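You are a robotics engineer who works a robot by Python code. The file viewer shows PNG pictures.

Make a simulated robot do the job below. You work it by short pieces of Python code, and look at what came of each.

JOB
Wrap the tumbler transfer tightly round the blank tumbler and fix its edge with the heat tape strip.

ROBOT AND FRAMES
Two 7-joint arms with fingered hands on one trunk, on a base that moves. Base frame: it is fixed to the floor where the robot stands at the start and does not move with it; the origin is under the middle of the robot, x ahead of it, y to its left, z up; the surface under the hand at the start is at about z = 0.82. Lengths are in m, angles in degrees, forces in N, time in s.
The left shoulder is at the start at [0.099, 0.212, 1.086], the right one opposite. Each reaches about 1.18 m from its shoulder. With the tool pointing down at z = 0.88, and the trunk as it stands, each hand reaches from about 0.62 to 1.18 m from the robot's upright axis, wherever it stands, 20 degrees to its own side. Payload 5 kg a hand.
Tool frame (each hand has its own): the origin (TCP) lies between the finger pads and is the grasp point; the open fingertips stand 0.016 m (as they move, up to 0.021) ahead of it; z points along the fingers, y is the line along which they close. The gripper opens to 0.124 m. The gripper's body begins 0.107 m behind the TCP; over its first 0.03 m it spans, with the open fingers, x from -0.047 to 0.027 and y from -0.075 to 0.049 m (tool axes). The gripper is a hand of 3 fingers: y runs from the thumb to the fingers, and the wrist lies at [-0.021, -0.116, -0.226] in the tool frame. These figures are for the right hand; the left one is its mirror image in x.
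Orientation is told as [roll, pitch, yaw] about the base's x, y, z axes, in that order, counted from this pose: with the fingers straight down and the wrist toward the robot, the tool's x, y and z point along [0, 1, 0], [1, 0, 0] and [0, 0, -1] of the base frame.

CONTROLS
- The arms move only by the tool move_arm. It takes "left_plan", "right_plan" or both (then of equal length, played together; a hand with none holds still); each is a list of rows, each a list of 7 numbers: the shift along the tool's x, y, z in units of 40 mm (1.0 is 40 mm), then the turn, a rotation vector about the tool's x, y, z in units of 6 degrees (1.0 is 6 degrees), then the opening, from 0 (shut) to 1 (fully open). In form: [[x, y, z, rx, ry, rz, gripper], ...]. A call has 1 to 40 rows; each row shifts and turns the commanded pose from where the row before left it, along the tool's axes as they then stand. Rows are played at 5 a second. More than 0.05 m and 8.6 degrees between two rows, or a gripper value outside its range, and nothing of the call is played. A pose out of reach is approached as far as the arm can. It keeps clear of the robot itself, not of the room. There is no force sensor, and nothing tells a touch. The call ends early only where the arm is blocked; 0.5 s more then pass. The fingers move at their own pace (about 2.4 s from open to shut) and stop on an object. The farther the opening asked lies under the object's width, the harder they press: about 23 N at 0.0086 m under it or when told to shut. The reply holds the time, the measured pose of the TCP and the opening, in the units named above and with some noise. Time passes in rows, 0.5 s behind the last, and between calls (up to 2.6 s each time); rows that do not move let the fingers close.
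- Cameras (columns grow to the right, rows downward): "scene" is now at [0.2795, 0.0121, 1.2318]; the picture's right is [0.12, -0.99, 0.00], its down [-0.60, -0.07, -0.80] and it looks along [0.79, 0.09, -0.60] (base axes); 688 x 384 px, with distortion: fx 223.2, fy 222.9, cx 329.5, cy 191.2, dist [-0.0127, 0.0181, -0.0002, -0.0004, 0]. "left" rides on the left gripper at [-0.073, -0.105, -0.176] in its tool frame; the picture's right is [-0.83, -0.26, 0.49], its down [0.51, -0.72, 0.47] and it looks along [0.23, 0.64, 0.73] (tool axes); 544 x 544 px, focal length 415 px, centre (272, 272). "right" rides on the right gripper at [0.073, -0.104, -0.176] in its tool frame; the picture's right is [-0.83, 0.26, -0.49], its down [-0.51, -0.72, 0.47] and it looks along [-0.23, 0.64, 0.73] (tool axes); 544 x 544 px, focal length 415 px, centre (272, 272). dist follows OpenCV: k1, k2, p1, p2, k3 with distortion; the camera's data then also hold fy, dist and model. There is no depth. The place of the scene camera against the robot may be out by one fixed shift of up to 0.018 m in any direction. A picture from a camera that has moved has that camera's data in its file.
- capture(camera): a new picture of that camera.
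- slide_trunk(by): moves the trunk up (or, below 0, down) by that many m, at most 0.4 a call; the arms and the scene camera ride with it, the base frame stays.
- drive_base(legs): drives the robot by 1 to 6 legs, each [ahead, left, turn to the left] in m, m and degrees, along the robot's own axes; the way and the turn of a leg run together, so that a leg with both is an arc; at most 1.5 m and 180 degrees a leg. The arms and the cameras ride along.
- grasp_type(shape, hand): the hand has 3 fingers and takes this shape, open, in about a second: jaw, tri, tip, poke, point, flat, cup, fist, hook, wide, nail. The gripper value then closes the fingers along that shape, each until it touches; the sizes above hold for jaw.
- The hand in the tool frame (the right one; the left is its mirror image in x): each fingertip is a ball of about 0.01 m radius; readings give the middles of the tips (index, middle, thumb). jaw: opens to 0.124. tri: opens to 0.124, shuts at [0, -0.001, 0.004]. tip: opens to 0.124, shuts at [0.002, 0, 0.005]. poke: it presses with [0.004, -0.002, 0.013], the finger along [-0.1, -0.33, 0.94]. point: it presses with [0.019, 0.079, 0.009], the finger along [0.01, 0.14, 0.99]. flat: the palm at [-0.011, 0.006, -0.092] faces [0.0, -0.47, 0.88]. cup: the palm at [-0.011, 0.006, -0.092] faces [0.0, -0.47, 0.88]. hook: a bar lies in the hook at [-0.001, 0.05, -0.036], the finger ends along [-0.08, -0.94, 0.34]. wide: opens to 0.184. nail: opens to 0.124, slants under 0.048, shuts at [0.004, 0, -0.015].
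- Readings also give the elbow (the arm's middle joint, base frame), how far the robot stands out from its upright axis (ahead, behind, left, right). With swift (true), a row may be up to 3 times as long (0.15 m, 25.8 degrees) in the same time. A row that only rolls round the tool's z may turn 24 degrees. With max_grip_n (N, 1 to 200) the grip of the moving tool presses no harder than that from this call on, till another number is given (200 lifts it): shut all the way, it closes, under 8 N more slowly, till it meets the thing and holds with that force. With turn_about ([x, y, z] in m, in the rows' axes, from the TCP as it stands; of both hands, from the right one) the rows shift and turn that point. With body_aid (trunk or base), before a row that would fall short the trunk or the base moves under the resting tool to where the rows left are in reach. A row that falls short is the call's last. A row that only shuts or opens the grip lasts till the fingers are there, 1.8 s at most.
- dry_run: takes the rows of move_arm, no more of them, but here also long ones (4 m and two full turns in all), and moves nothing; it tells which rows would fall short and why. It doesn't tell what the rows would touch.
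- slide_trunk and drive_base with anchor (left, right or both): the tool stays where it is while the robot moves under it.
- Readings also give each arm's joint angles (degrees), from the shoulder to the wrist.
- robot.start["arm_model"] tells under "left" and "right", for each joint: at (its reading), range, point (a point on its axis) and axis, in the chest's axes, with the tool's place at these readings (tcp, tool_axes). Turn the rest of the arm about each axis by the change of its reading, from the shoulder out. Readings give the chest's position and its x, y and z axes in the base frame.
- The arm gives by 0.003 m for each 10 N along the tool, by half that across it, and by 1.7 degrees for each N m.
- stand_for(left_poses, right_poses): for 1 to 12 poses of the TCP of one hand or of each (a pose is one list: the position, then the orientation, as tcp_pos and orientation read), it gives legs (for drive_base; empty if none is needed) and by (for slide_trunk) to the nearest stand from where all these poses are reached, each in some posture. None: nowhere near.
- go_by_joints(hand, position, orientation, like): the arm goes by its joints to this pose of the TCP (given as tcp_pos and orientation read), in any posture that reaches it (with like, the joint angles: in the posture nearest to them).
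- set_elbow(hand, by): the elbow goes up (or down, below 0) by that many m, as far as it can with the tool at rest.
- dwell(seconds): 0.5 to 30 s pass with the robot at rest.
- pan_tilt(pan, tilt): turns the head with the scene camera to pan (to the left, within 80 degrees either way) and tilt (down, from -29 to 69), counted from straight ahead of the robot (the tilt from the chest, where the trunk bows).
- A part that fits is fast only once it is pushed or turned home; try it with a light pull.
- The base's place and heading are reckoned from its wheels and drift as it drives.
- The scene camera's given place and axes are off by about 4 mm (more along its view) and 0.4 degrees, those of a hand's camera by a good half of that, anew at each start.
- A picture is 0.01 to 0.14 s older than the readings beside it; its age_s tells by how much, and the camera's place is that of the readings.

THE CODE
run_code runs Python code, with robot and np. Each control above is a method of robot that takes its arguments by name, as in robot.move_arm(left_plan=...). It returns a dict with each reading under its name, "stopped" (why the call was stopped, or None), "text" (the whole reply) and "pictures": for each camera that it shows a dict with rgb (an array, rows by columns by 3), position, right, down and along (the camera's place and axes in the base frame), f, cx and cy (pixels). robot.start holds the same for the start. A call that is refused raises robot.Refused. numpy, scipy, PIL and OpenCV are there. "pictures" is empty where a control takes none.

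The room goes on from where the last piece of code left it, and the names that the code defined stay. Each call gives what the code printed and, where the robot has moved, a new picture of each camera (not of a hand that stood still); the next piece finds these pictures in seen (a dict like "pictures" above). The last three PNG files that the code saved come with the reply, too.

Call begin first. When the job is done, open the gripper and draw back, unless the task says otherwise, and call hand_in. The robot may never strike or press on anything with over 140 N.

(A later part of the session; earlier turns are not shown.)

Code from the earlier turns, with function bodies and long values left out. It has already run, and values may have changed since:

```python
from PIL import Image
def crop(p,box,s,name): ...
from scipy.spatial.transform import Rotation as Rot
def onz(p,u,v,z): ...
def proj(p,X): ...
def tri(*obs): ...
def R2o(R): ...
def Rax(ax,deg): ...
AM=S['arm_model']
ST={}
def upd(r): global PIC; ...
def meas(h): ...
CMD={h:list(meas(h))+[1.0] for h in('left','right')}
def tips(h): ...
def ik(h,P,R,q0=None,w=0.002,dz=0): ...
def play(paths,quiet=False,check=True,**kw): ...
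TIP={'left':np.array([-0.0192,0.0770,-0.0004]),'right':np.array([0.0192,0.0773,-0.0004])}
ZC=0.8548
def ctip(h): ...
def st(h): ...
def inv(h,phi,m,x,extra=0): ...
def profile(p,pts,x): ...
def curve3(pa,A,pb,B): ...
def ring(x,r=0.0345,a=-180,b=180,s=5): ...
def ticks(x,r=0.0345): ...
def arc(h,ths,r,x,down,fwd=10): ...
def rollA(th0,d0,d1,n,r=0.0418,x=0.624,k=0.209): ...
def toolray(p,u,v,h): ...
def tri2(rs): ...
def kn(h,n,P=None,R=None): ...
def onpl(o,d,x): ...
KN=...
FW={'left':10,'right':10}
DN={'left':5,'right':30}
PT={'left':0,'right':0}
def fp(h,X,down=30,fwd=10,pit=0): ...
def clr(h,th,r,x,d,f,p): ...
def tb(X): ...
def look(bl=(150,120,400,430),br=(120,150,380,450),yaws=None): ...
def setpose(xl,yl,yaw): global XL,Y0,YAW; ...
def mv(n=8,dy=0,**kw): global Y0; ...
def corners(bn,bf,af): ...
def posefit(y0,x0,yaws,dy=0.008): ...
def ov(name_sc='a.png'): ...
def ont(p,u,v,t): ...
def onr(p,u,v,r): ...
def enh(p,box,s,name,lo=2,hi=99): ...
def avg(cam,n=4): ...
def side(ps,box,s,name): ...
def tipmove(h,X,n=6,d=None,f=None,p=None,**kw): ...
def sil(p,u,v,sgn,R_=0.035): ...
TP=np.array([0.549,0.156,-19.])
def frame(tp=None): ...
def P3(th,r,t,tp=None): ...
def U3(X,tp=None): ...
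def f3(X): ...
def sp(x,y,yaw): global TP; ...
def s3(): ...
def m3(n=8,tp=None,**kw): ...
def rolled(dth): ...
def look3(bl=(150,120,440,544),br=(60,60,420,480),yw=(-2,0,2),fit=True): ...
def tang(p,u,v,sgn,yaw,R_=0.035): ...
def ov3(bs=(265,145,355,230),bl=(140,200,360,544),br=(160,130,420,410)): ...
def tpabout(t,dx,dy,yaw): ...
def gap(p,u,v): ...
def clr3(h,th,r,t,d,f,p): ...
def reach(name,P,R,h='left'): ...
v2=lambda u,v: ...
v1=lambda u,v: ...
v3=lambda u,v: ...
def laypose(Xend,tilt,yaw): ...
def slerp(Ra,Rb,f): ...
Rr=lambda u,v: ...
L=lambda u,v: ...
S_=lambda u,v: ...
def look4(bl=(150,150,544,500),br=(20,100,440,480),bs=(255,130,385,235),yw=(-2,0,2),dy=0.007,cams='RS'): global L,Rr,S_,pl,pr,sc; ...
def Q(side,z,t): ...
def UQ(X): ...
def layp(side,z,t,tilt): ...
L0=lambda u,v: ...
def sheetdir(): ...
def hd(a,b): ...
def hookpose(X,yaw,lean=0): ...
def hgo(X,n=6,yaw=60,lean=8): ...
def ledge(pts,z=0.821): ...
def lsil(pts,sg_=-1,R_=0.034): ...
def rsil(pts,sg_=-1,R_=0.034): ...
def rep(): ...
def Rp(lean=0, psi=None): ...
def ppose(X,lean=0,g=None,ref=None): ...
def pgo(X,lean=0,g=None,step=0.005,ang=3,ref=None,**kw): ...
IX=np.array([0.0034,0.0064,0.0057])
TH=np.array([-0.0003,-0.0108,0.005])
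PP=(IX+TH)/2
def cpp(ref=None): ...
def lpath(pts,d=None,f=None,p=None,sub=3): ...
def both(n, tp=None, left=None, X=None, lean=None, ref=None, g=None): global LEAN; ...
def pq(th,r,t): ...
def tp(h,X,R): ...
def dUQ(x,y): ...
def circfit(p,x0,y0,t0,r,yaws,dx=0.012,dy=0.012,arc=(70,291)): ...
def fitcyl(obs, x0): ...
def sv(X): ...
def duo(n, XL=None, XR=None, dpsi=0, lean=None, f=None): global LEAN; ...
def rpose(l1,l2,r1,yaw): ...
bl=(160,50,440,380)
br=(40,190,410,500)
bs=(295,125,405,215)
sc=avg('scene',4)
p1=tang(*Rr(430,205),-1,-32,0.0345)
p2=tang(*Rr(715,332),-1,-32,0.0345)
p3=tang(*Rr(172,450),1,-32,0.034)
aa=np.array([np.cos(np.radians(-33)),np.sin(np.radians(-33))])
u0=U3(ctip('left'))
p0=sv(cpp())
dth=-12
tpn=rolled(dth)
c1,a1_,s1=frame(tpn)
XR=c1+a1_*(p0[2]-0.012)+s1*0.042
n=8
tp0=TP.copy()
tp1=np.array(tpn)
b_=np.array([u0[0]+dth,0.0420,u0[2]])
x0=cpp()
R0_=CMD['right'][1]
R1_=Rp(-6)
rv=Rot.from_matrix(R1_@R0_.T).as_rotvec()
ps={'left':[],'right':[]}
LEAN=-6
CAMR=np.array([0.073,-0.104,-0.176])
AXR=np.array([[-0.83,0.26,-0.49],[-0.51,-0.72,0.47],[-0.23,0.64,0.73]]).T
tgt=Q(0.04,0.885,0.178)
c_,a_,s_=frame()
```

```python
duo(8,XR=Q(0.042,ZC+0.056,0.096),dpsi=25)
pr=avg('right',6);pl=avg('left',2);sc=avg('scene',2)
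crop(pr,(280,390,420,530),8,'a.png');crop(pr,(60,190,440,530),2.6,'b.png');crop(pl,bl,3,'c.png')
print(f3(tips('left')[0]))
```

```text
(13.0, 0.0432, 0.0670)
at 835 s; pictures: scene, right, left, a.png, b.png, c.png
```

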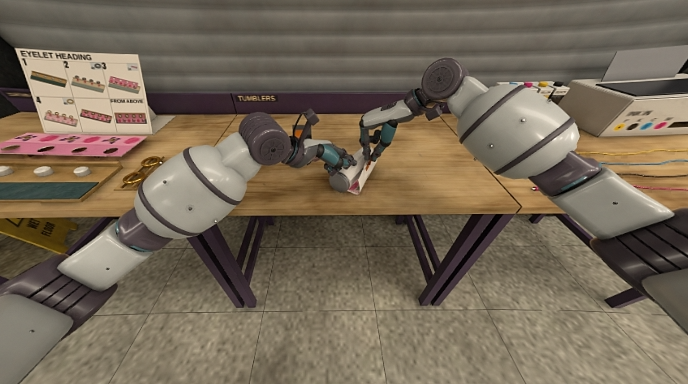

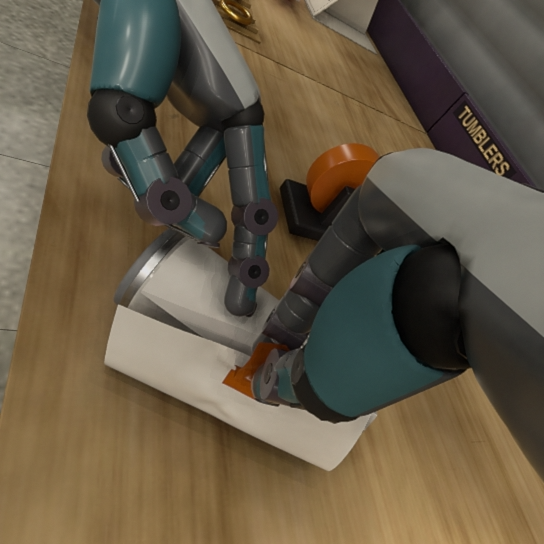

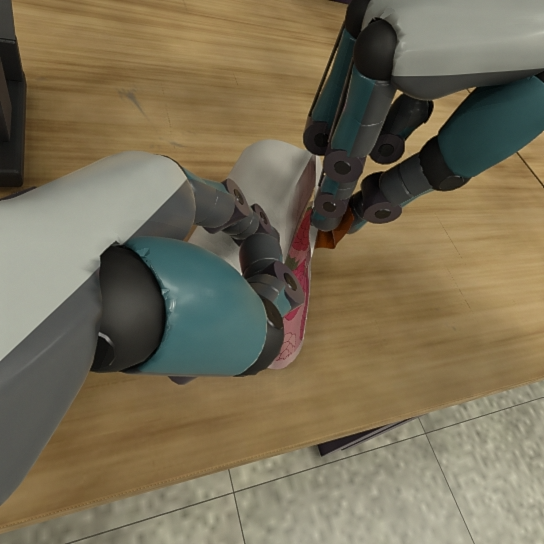

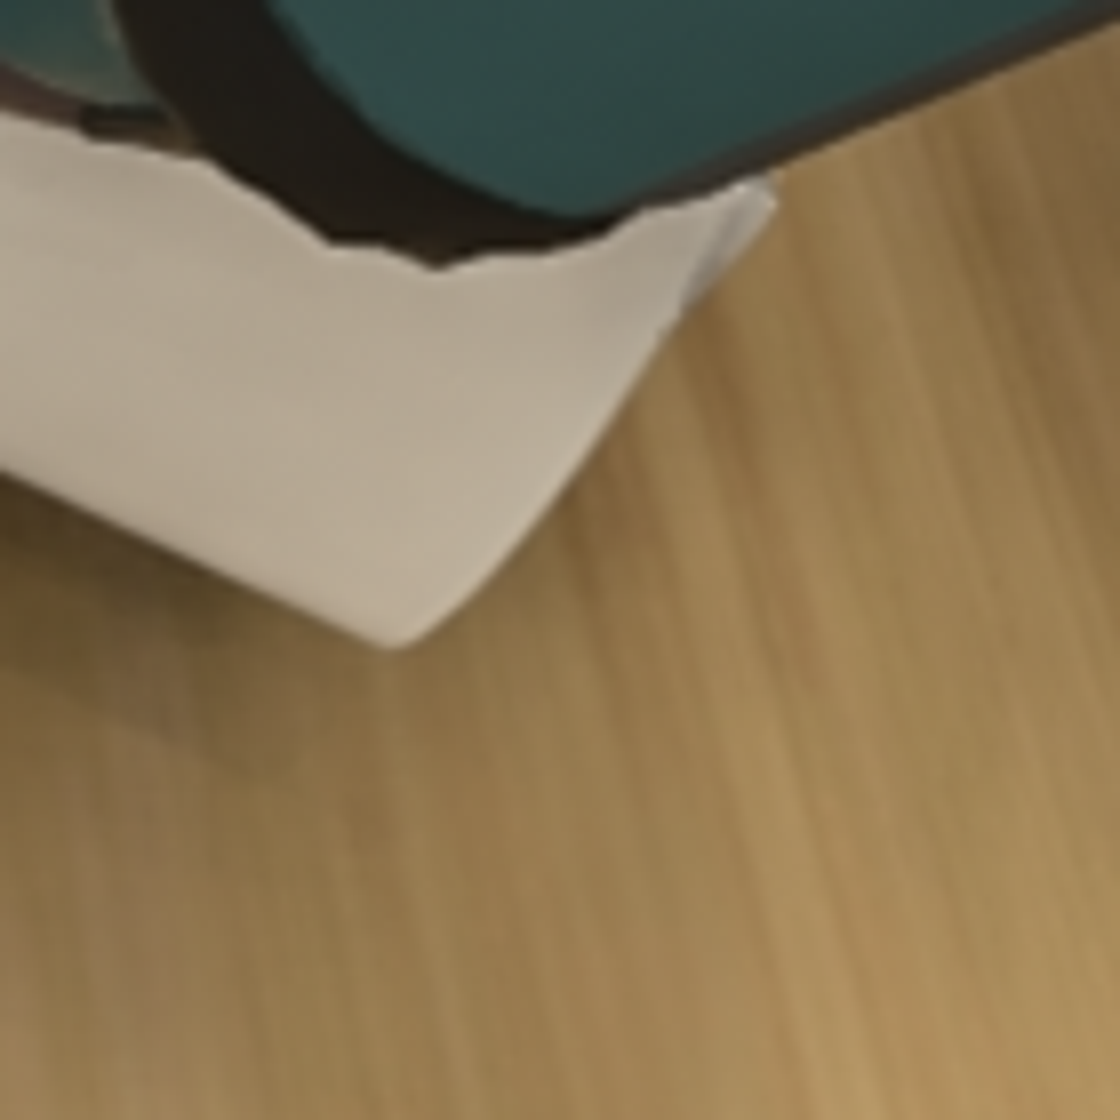

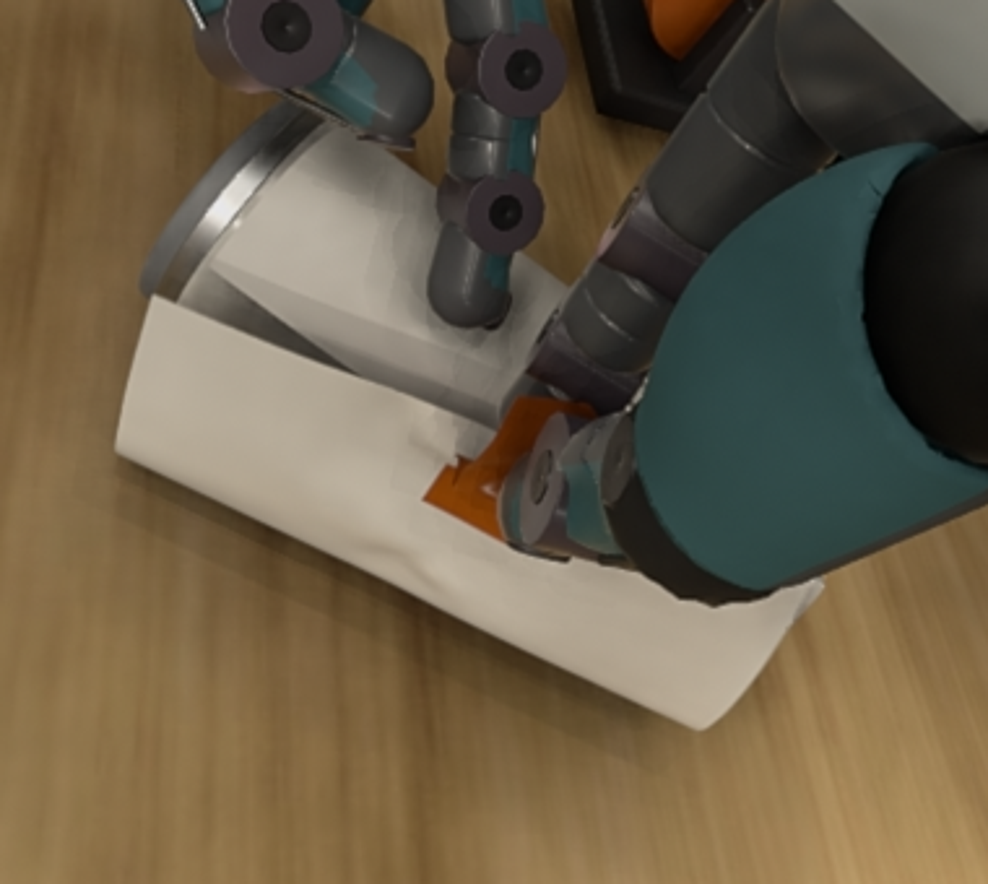

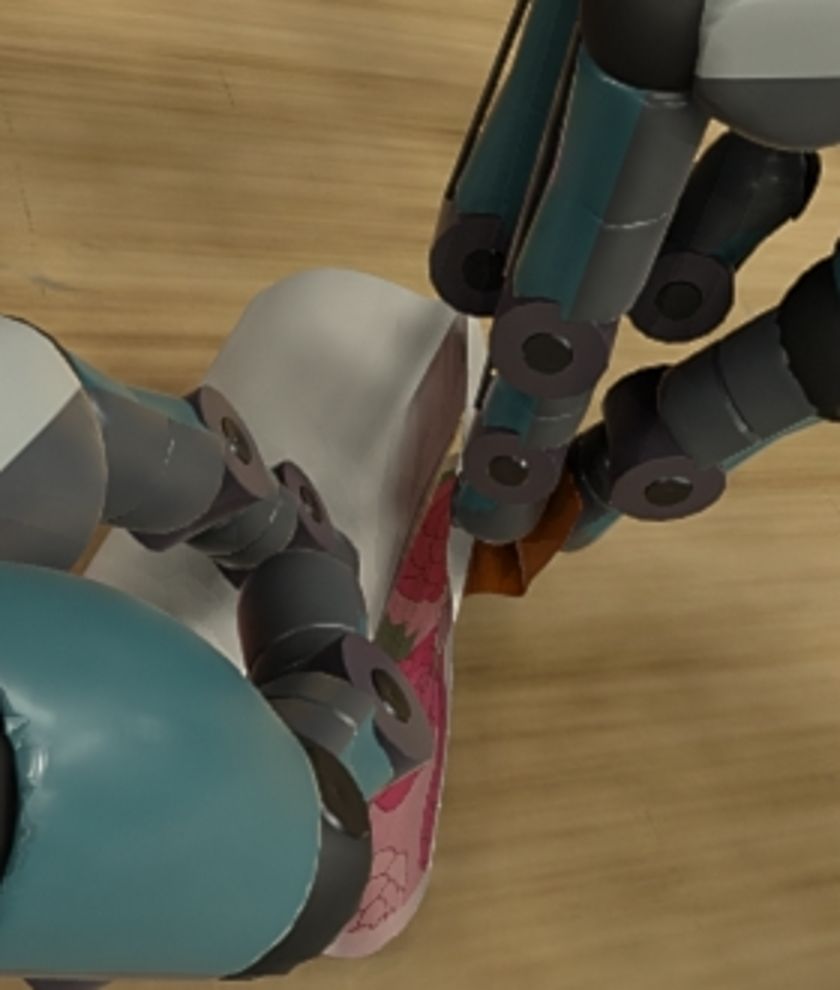

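```python
duo(12,XR=Q(0.046,ZC+0.080,0.096),dpsi=None,lean=-12)
look4(bl,(40,200,410,510),bs,cams='')
print([UQ(x) for x in tips('right')])
```

```text
left cmd (15.0, 0.0420, 0.0638) meas (13.5, 0.0430, 0.0683) [81.5, 33.9, -47.2, 112.0, 57.6, -66.6, 75.6]
right cmd (-17.5, 0.1075, 0.0995) meas (27.1, 0.0906, 0.0949) [92.2, 45.2, -48.1, 103.9, 69.8, -64.0, 7.5]
['(side 0.0414 z 0.9355 t 0.0949)', '(side 0.0681 z 1.0062 t 0.1091)', '(side 0.0589 z 0.9316 t 0.0974)']
at 838 s; pictures: scene, right, left, a.png, b.png, c.png
```

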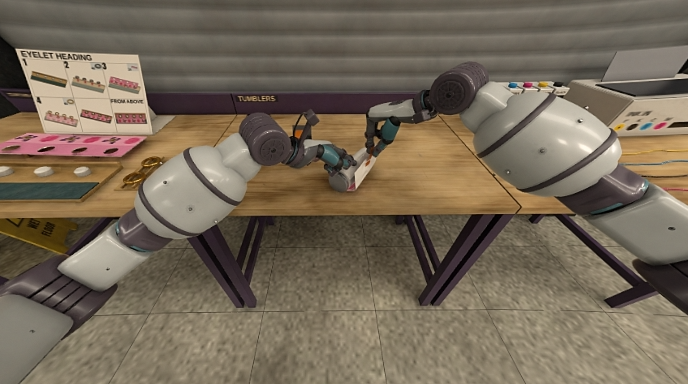

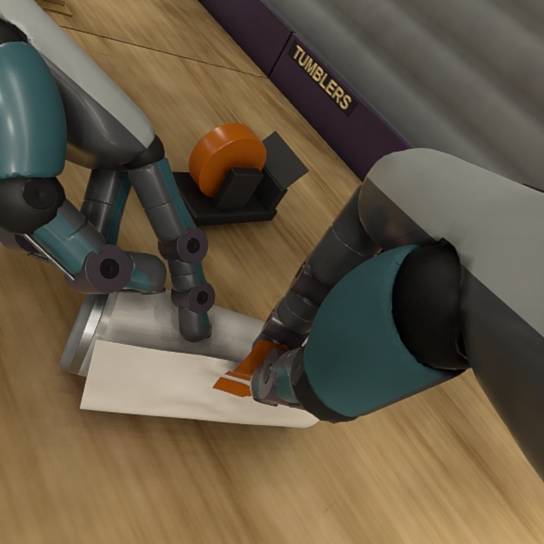

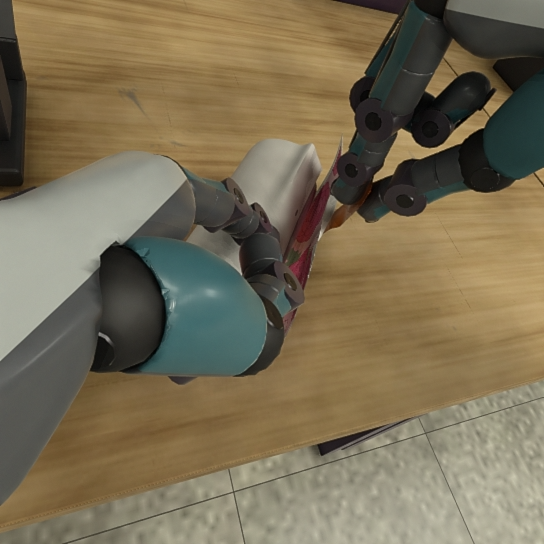

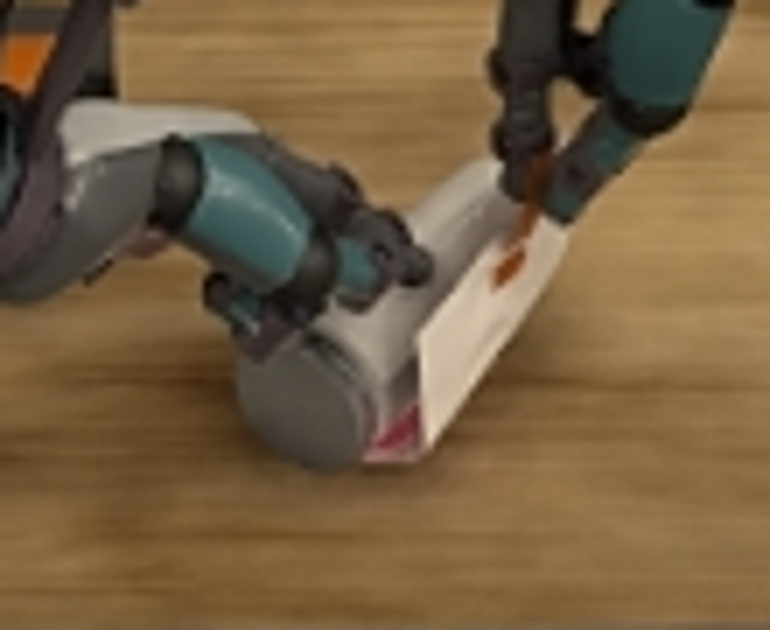

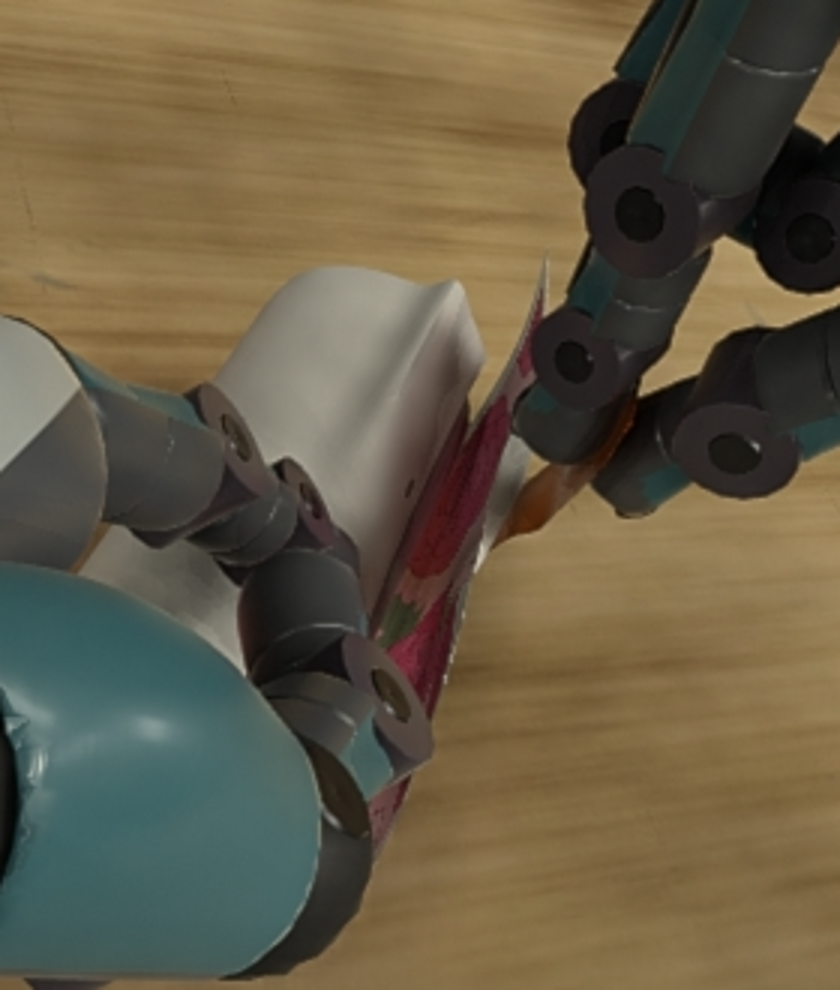

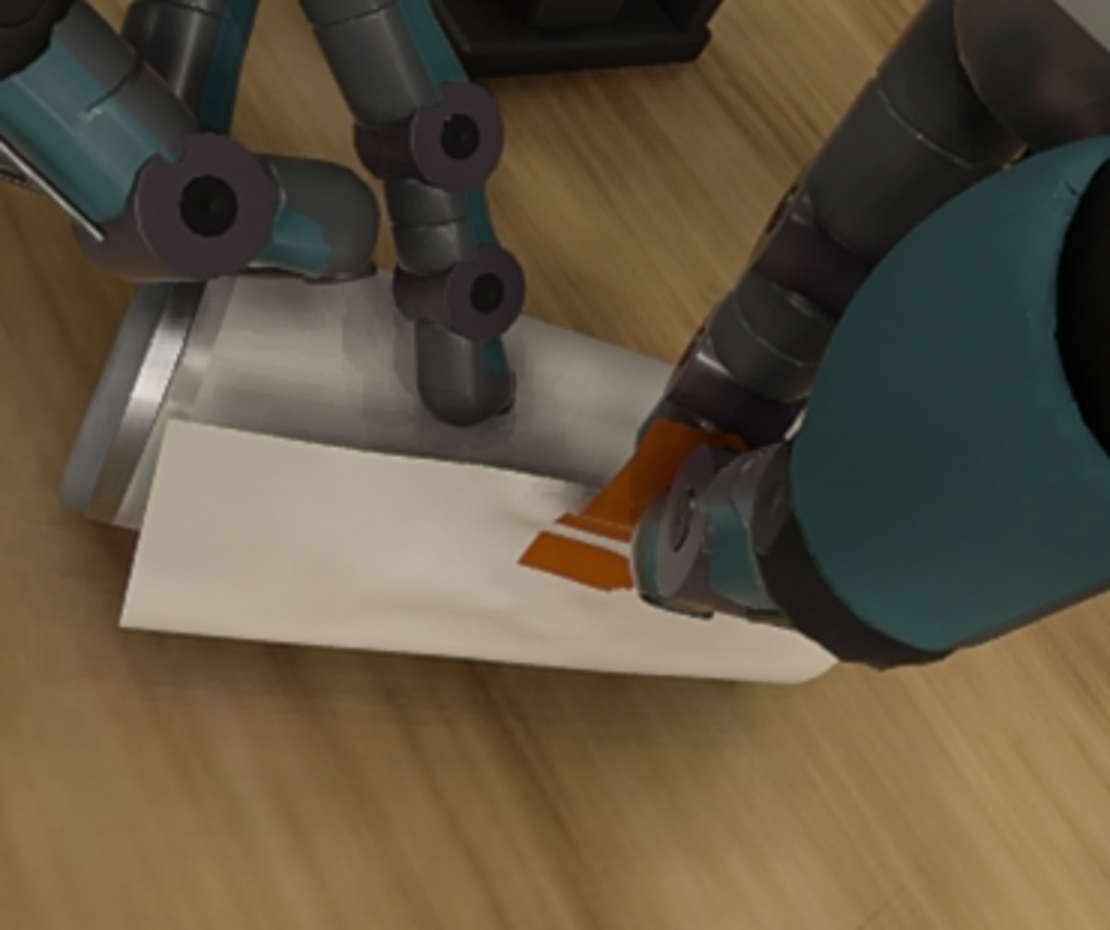

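```python
look4(bl=(160,50,440,380), br=(40,190,410,500), bs=(295,125,405,215),cams='')
print(TP, LEAN, UQ(cpp()))
```

```text
left cmd (15.0, 0.0420, 0.0638) meas (13.5, 0.0430, 0.0683) [81.5, 33.9, -47.2, 112.0, 57.6, -66.6, 75.6]
right cmd (-17.5, 0.1075, 0.0995) meas (27.1, 0.0906, 0.0949) [92.2, 45.2, -48.1, 103.9, 69.8, -64.0, 7.5]
[  0.6512   0.0561 -34.3   ] -12 (side 0.0460 z 0.9348 t 0.0960)
at 838 s; pictures: a.png, b.png, c.png
```

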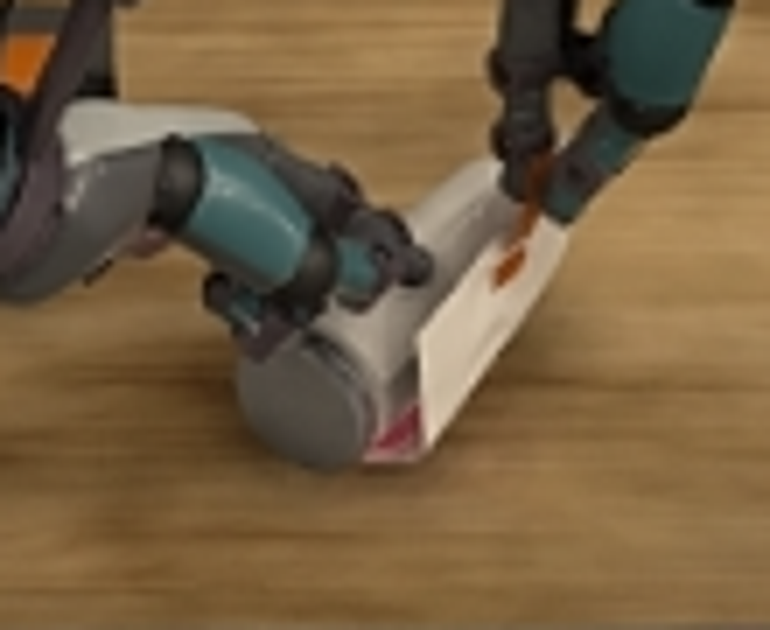

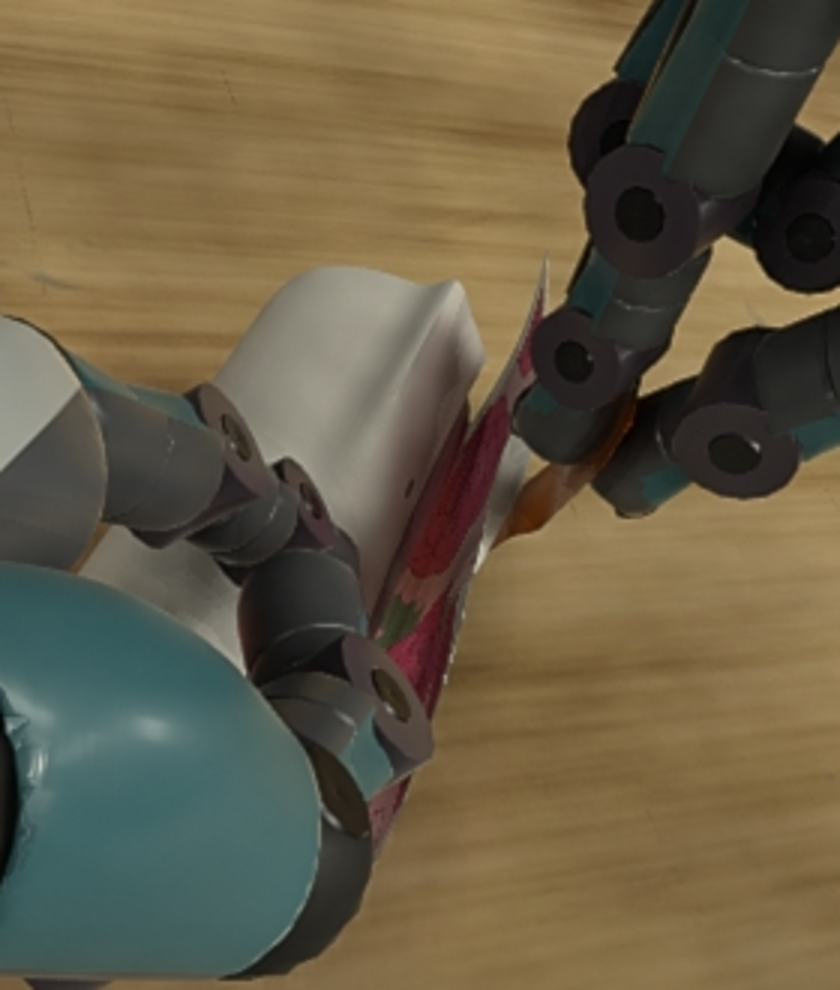

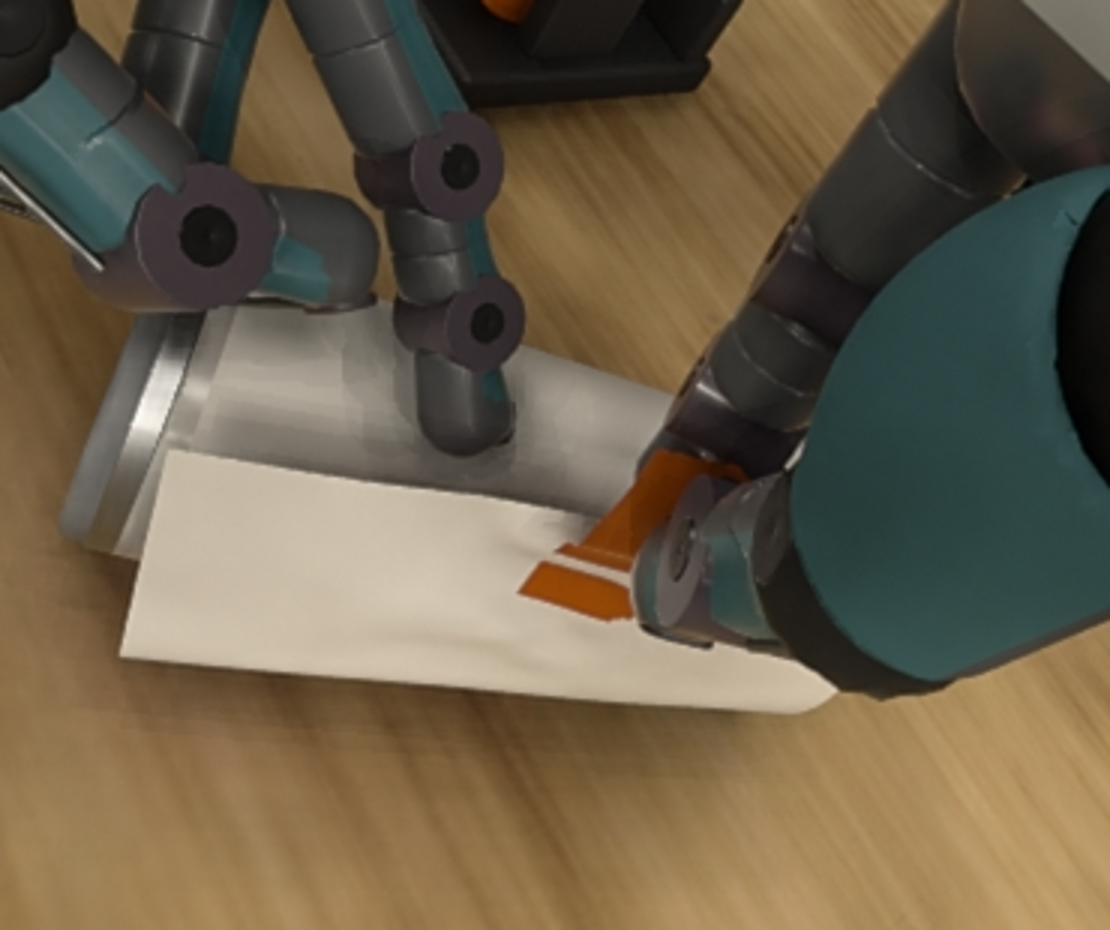

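```python
print(rsil([(528,348),(668,393)]))
print(rsil([(528,348),(668,393)],R_=0.0345))
print(rpose((528,348),(668,393),(122,555),TP[2]))
print(lsil([(80,572),(235,350)]))
print(circfit(sc,TP[0],TP[1],0,0.033,[-36,-34],dx=0.008,dy=0.008))
def ov(p,box,s,name,pts_list):
    im=Image.fromarray(p['rgb']).crop(box);im=im.resize((int(im.width*s),int(im.height*s)),Image.BICUBIC)
    from PIL import ImageDraw
    d=ImageDraw.Draw(im)
    for pts,col in pts_list:
        uv=(proj(p,np.array(pts))-np.array(box[:2]))*s
        d.line([tuple(x) for x in uv],fill=col,width=1)
    im.save(name)
def wire(R_=0.034):
    out=[]
    for t in (0,0.013,0.17): out.append(([P3(a,R_,t) for a in range(0,361,10)],(0,255,0)))
    for a in (0,): out.append(([P3(a,R_,0),P3(a,R_,0.17)],(255,255,0)))
    return out
ov(sc,(295,125,405,215),7,'a.png',wire());ov(pl,(160,50,440,380),3,'b.png',wire());ov(pr,(40,190,410,500),3,'c.png',wire())
```

```text
(-37.0, '(side -0.0019 z 0.8548 t 0.0884)', '(side -0.0001 z 0.8548 t 0.1267)')
(-37.2, '(side -0.0013 z 0.8548 t 0.0883)', '(side 0.0006 z 0.8548 t 0.1266)')
(array([0.6819, 0.0398]), -37.0, array([0.7252, 0.0078]), array([0.6667, 0.0527]))
(-37.6, '(side -0.0068 z 0.8548 t 0.0696)', '(side -0.0015 z 0.8548 t 0.1623)')
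(np.float64(0.067), np.float64(0.6564), np.float64(0.0583), -34)
at 838 s; pictures: a.png, b.png, c.png
```

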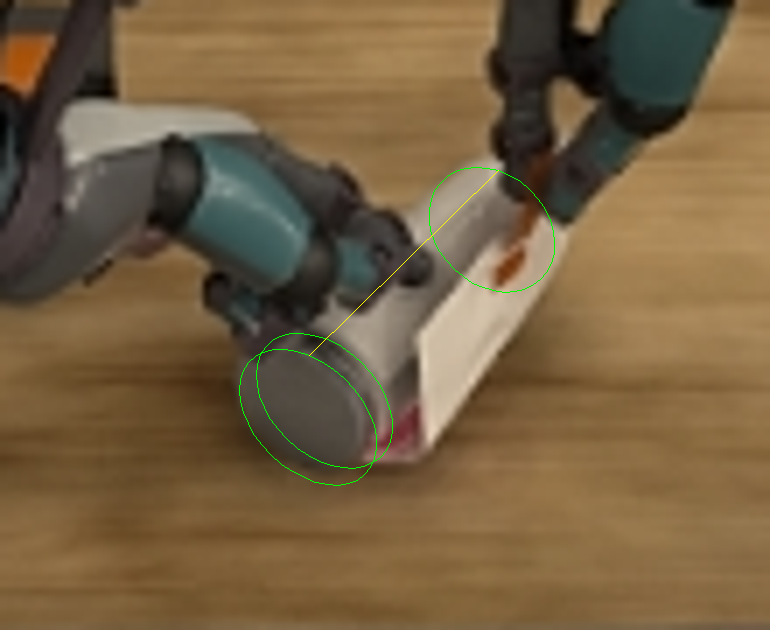

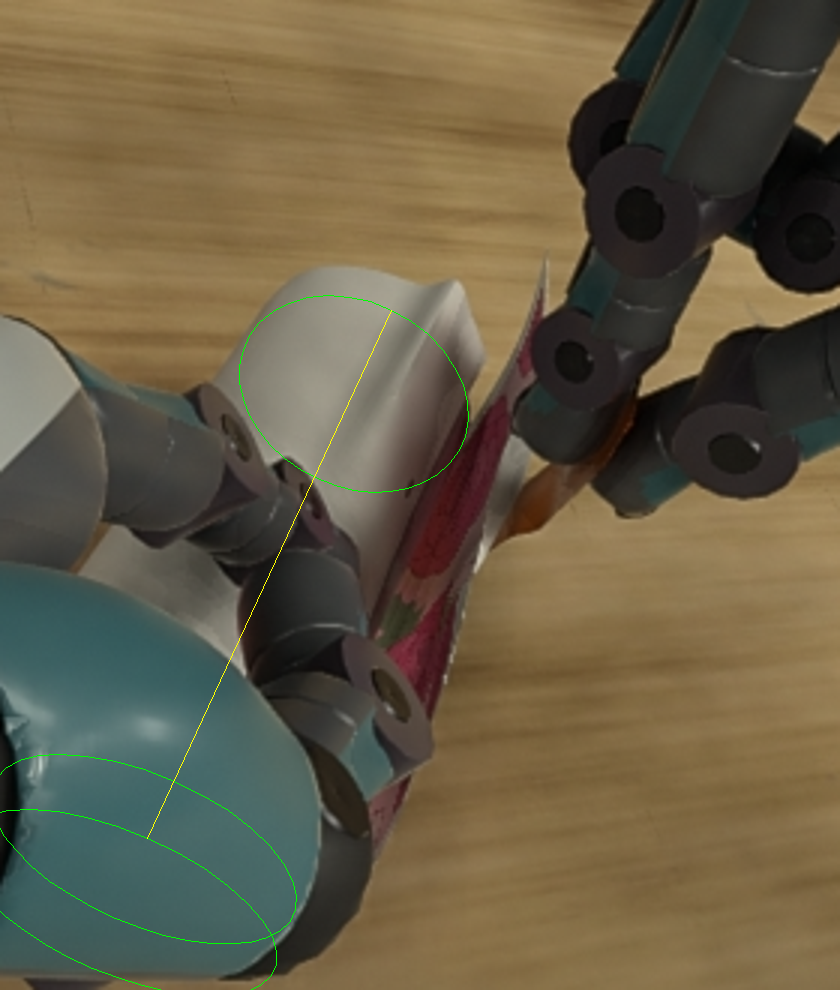

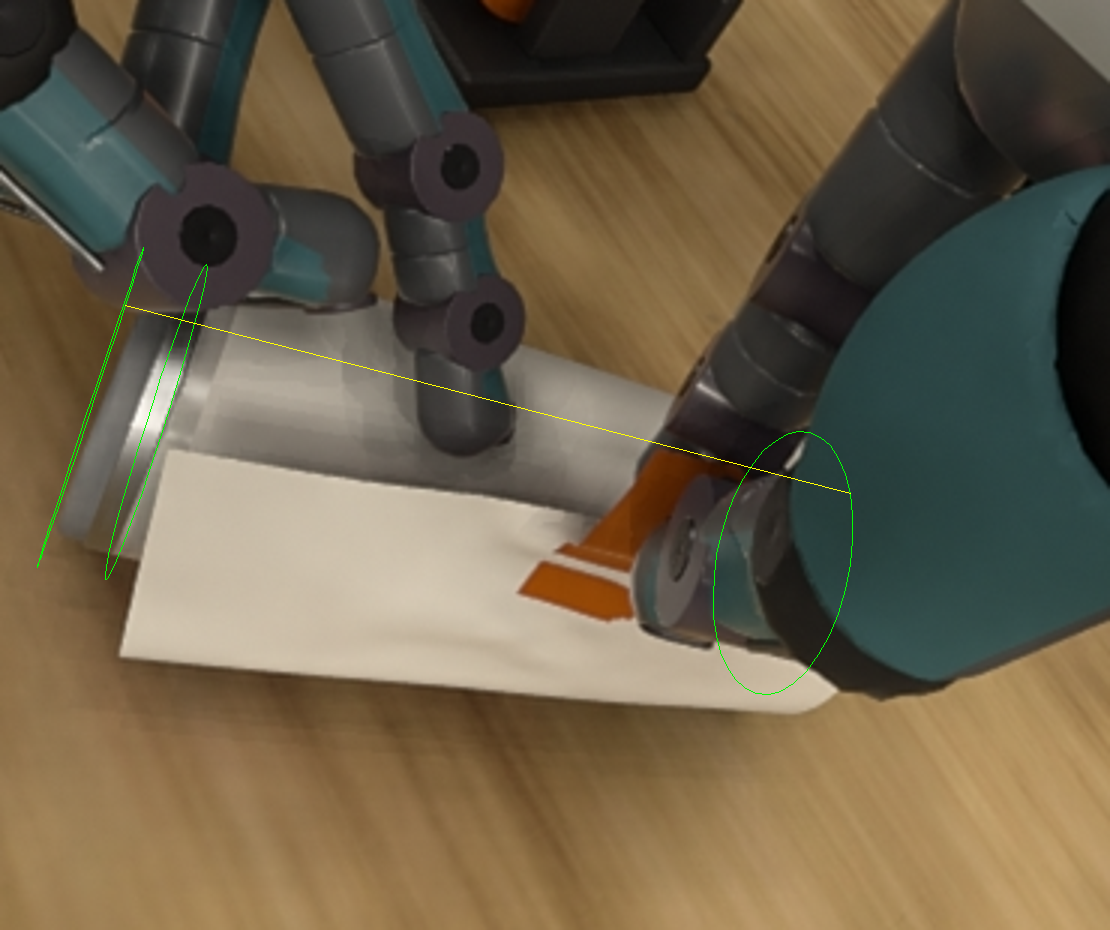

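```python
sp(0.656,0.0595,-37.0)
print(f3(ctip('left')),f3(tips('left')[0]),UQ(cpp()),[UQ(x) for x in tips('right')])
u=U3(ctip('left'))
for th in (-12,): clr3('left',th,0.042,0.058,DN['left'],FW['left'],PT['left'])
clr3('left',-12,0.042,0.058,50,FW['left'],PT['left'])
print(DN,FW,PT)
```

```text
(18.4, 0.0428, 0.0625) (16.7, 0.0436, 0.0669) (side 0.0471 z 0.9348 t 0.0963) ['(side 0.0425 z 0.9355 t 0.0949)', '(side 0.0685 z 1.0062 t 0.1104)', '(side 0.0599 z 0.9316 t 0.0983)']
left (-12, 0.058, 44.0, -6.0, 8.0) ['PIP(-31.3, 0.0591, -0.0063)', 'thumb(-6.6, 0.0742, 0.0181)'] (array([ 81.,  36., -46., 111.,  61., -66.,  73.]), np.float64(0.0), np.float64(0.0))
left (-12, 0.058, 50, -6.0, 8.0) ['PIP(-28.6, 0.0641, -0.0052)', 'thumb(-4.7, 0.0763, 0.0202)'] (array([ 85.,  35., -48., 111.,  60., -71.,  73.]), np.float64(0.0), np.float64(0.0))
{'left': 44.0, 'right': 42.0} {'left': -6.0, 'right': 14.0} {'left': 8.0, 'right': 0.0}
at 838 s; pictures: none, as the robot has not moved
```

```python
lpath([P3(18,0.0515,0.062),P3(4,0.0525,0.061),P3(-10,0.0515,0.060),P3(-10,0.0420,0.060)],d=46,sub=2)
look4(bl=(160,50,440,380), br=(40,190,410,500), bs=(295,125,405,215),cams='')
```

```text
left cmd (-10.0, 0.0420, 0.0600) meas (-13.5, 0.0428, 0.0650) [82.7, 34.7, -46.9, 110.5, 59.1, -68.1, 73.2]
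right cmd (-17.0, 0.1072, 0.0961) meas (27.9, 0.0910, 0.0950) [92.2, 45.2, -48.1, 103.9, 69.8, -64.0, 7.4]
at 840 s; pictures: scene, left, a.png, b.png, c.png
```

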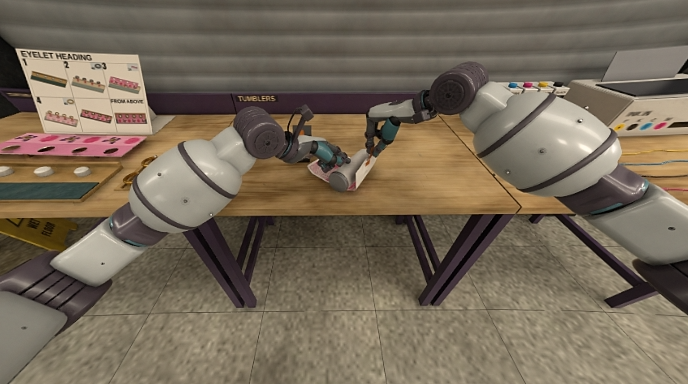

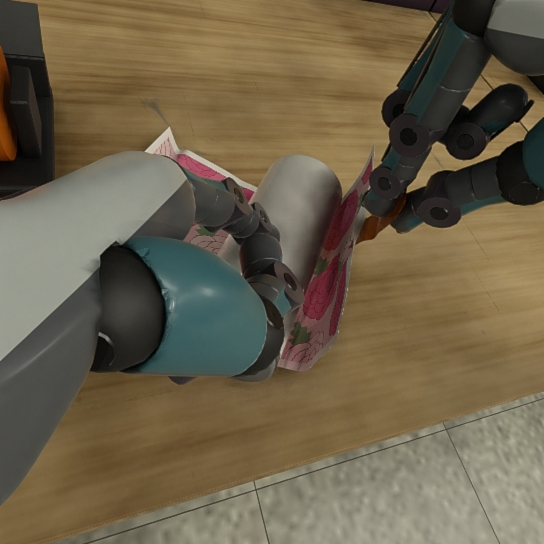

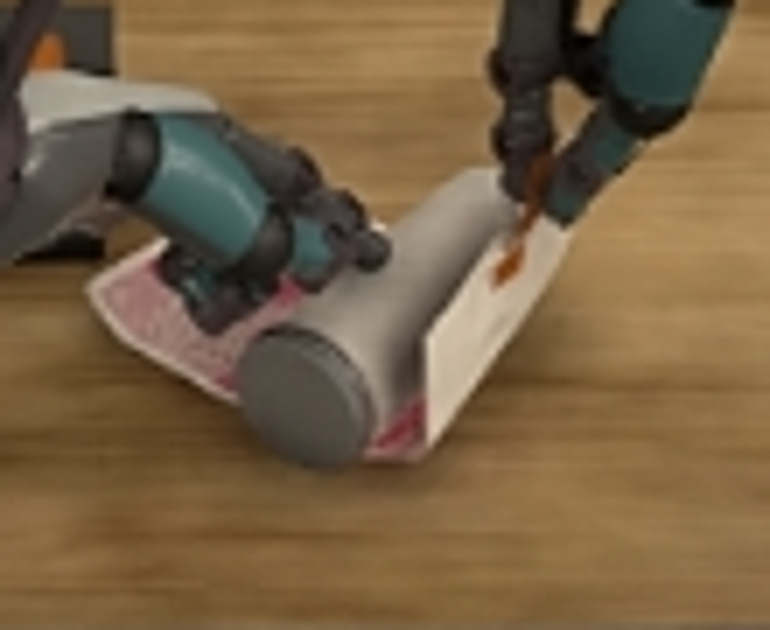

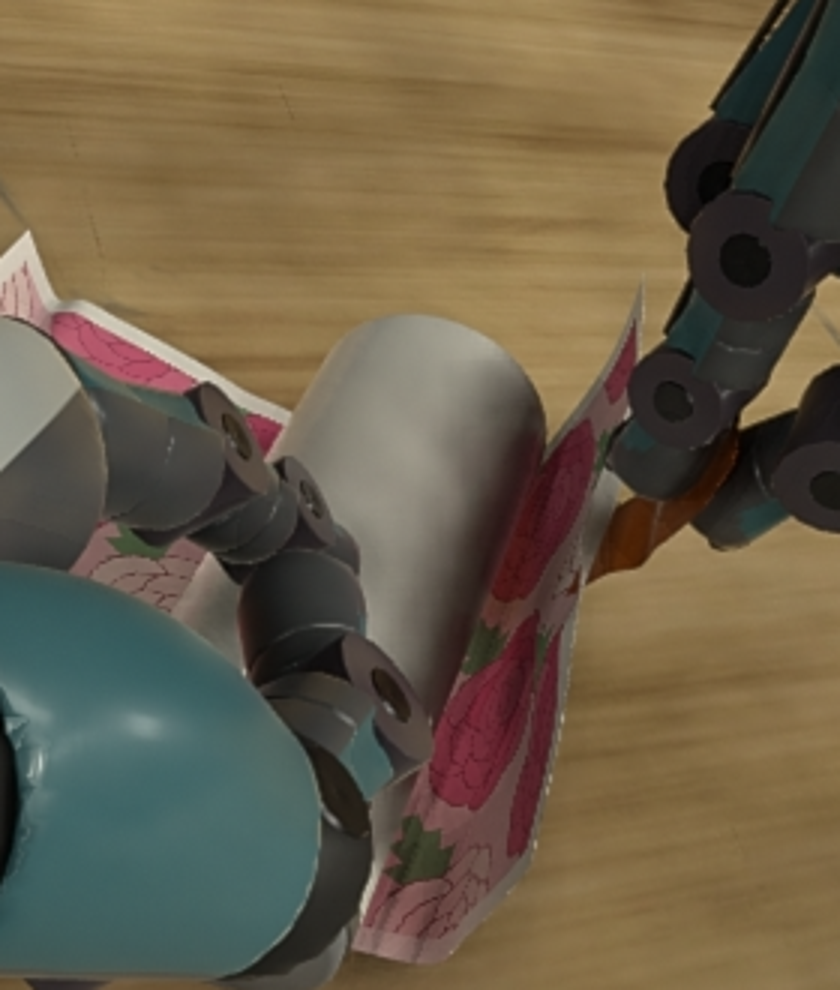

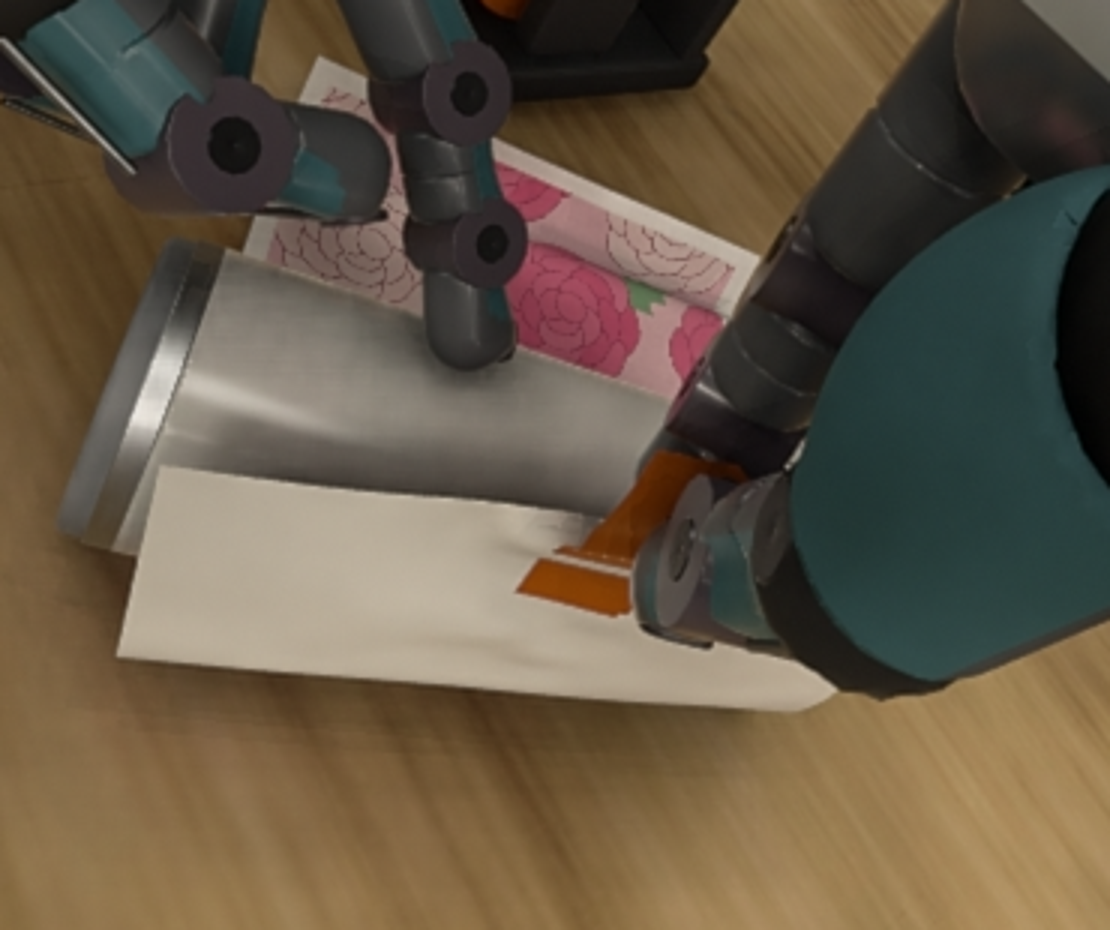

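```python
print(KN,TIP,IX,TH,PP)
print(CMD['left'][0],CMD['left'][1].round(3),R2o(CMD['left'][1]))
print(CMD['right'][0],CMD['right'][1].round(3),R2o(CMD['right'][1]))
```

```text
{'PIP': array([-0.017 ,  0.0336, -0.0394]), 'DIP': array([-0.015 , -0.0083, -0.0503]), 'thumb': array([ 0.0227,  0.0372, -0.0329]), 'TJ': array([ 0.033 ,  0.0127, -0.0375])} {'left': array([-0.0192,  0.077 , -0.0004]), 'right': array([ 0.0192,  0.0773, -0.0004])} [0.0034 0.0064 0.0057] [-0.0003 -0.0108  0.005 ] [ 0.0015 -0.0022  0.0054]
[0.6313 0.0483 0.8991] [[-0.097  0.974 -0.203]
 [ 0.719 -0.073 -0.691]
 [-0.688 -0.213 -0.694]] [-44.7516  12.2906  -4.2619]
[ 0.7066 -0.0367  0.9404] [[-0.655  0.746  0.117]
 [ 0.753  0.635  0.172]
 [ 0.054  0.201 -0.978]] [  3.1489 -11.5853  40.3805]
at 840 s; pictures: none, as the robot has not moved
```

```python
print(list(ST.keys()))
# A near corner: R cam (320,57), scene (88,290)
X,e=tri(Rr(320,57),S_(88,290));print('A near corner',X.round(4),UQ(X),e)
X=onz(*L(27,232),0.85);print('A far corner @0.85',UQ(X))
X=onz(*L(27,232),0.84);print('A far corner @0.84',UQ(X))
for z in (0.821,0.825): print('near edge at tumbler',UQ(onz(*Rr(245,250),z)), UQ(onz(*L(355,948),z)), UQ(onz(*L(290,412),z)))
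print(rpose((230,252),(665,400),(122,555),TP[2]))
print(lsil([(175,610),(330,345)]),lsil([(440,715),(540,455)],1))
Image.fromarray(pr['rgb']).resize((1088,1088),Image.BICUBIC).save('a.png')
```

```text
['stopped', 'text', 'clock', 'left_tcp_pos', 'left_orientation', 'left_finger_gap', 'left_shape', 'left_fingertips', 'left_joint angles', 'left_elbow', 'right_tcp_pos', 'right_orientation', 'right_finger_gap', 'right_shape', 'right_fingertips', 'right_joint angles', 'right_elbow', 'trunk travel left (down, up)', 'robot x, y, heading', 'stands out', 'chest position', 'chest axes', 'head pan, tilt', "left joints allow a turn about the tool's z of", "right joints allow a turn about the tool's z of", 'taken', 'right hand out of reach, approached as far as the arm can', 'left hand out of reach, approached as far as the arm can']
A near corner [0.7554 0.1552 0.8477] (side -0.1363 z 0.8477 t 0.0218) [0.001, 0.001]
A far corner @0.85 (side -0.1321 z 0.8500 t 0.1755)
A far corner @0.84 (side -0.1373 z 0.8400 t 0.1867)
near edge at tumbler (side -0.0785 z 0.8210 t 0.0200) (side 0.0355 z 0.8210 t 0.0276) (side -0.0434 z 0.8210 t 0.1850)
near edge at tumbler (side -0.0749 z 0.8250 t 0.0198) (side 0.0350 z 0.8250 t 0.0257) (side -0.0429 z 0.8250 t 0.1809)
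(array([0.6539, 0.0615]), -38.4, array([0.6671, 0.0512]), array([0.6678, 0.0514]))
(-37.1, '(side -0.0040 z 0.8548 t 0.0680)', '(side -0.0038 z 0.8548 t 0.1764)') (-37.4, '(side -0.0039 z 0.8548 t 0.0735)', '(side -0.0033 z 0.8548 t 0.1727)')
at 840 s; pictures: a.png
```

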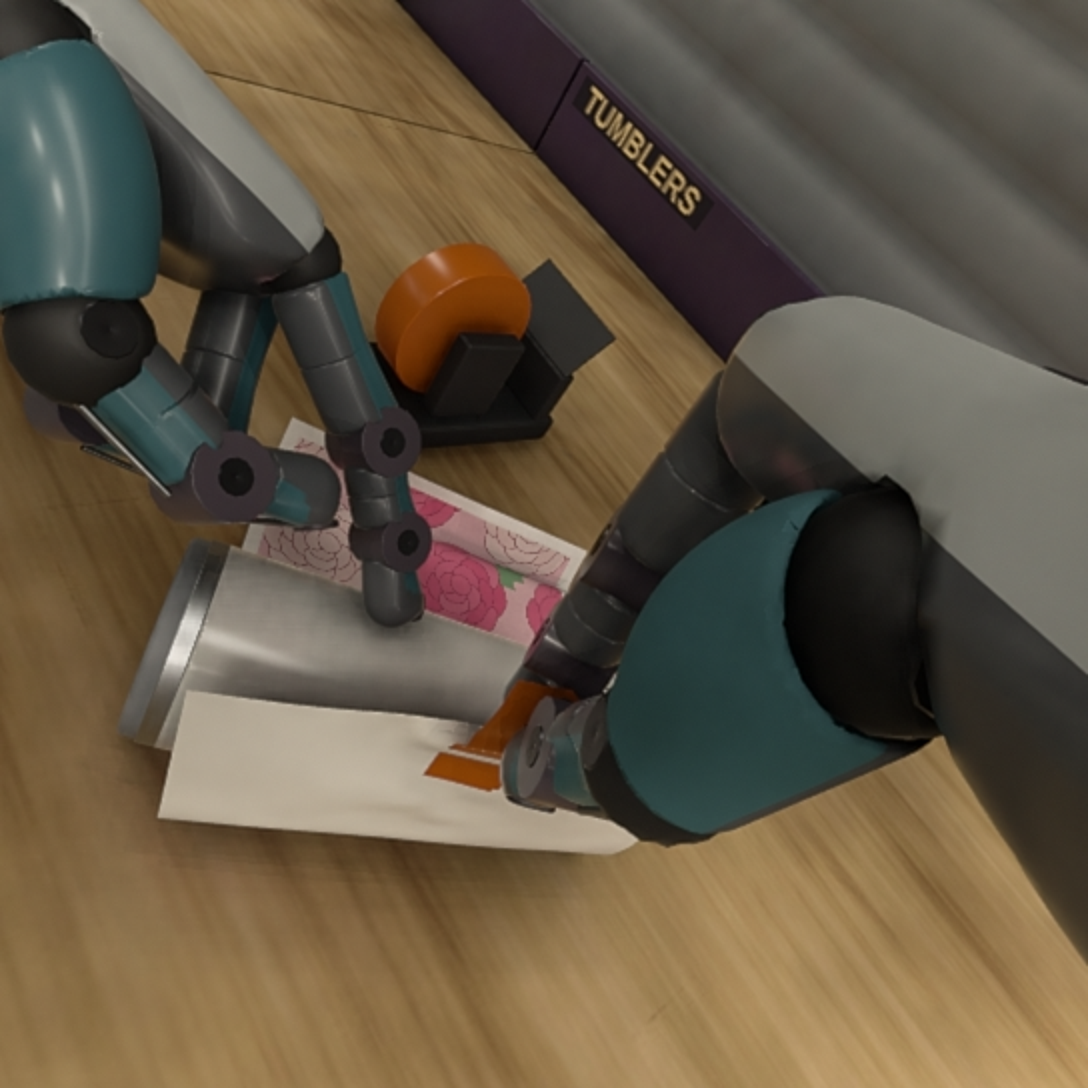

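```python
a=ctip('left')
lpath([a+[0,0,0.012],a+[0,0.02,0.05],a+[0,0.05,0.10]],sub=3)
r=upd(robot.grasp_type(shape='jaw',hand='left'));CMD['left'][2]=1.0
print(ST['left_fingertips'],ST['left_finger_gap'],ST['left_shape'])
print(np.array(AM['left']['range']))
P,R=meas('left');print(P-CMD['left'][0])
look4(bl=(100,50,500,450), br=(40,190,410,500), bs=(280,110,405,215),cams='')
```

```text
[[-0.0093, 0.0706, 0.0033], [0.0144, 0.0666, 0.0056], [-0.0022, -0.0652, 0.0035]] 0.1154 jaw
[[ -66.  170.]
 [ -23.  147.]
 [-147.  147.]
 [   2.  144.]
 [-164.  164.]
 [-115.  115.]
 [-172.  172.]]
[ 0.0022 -0.0012  0.001 ]
left cmd (-18.5, 0.1490, 0.0299) meas (-19.3, 0.1431, 0.0229) [89.2, 38.4, -41.8, 112.3, 68.5, -74.9, 73.1]
right cmd (-17.0, 0.1072, 0.0961) meas (27.9, 0.0909, 0.0952) [92.2, 45.2, -48.1, 103.9, 69.8, -64.0, 7.4]
at 843 s; pictures: scene, left, a.png, b.png, c.png
```

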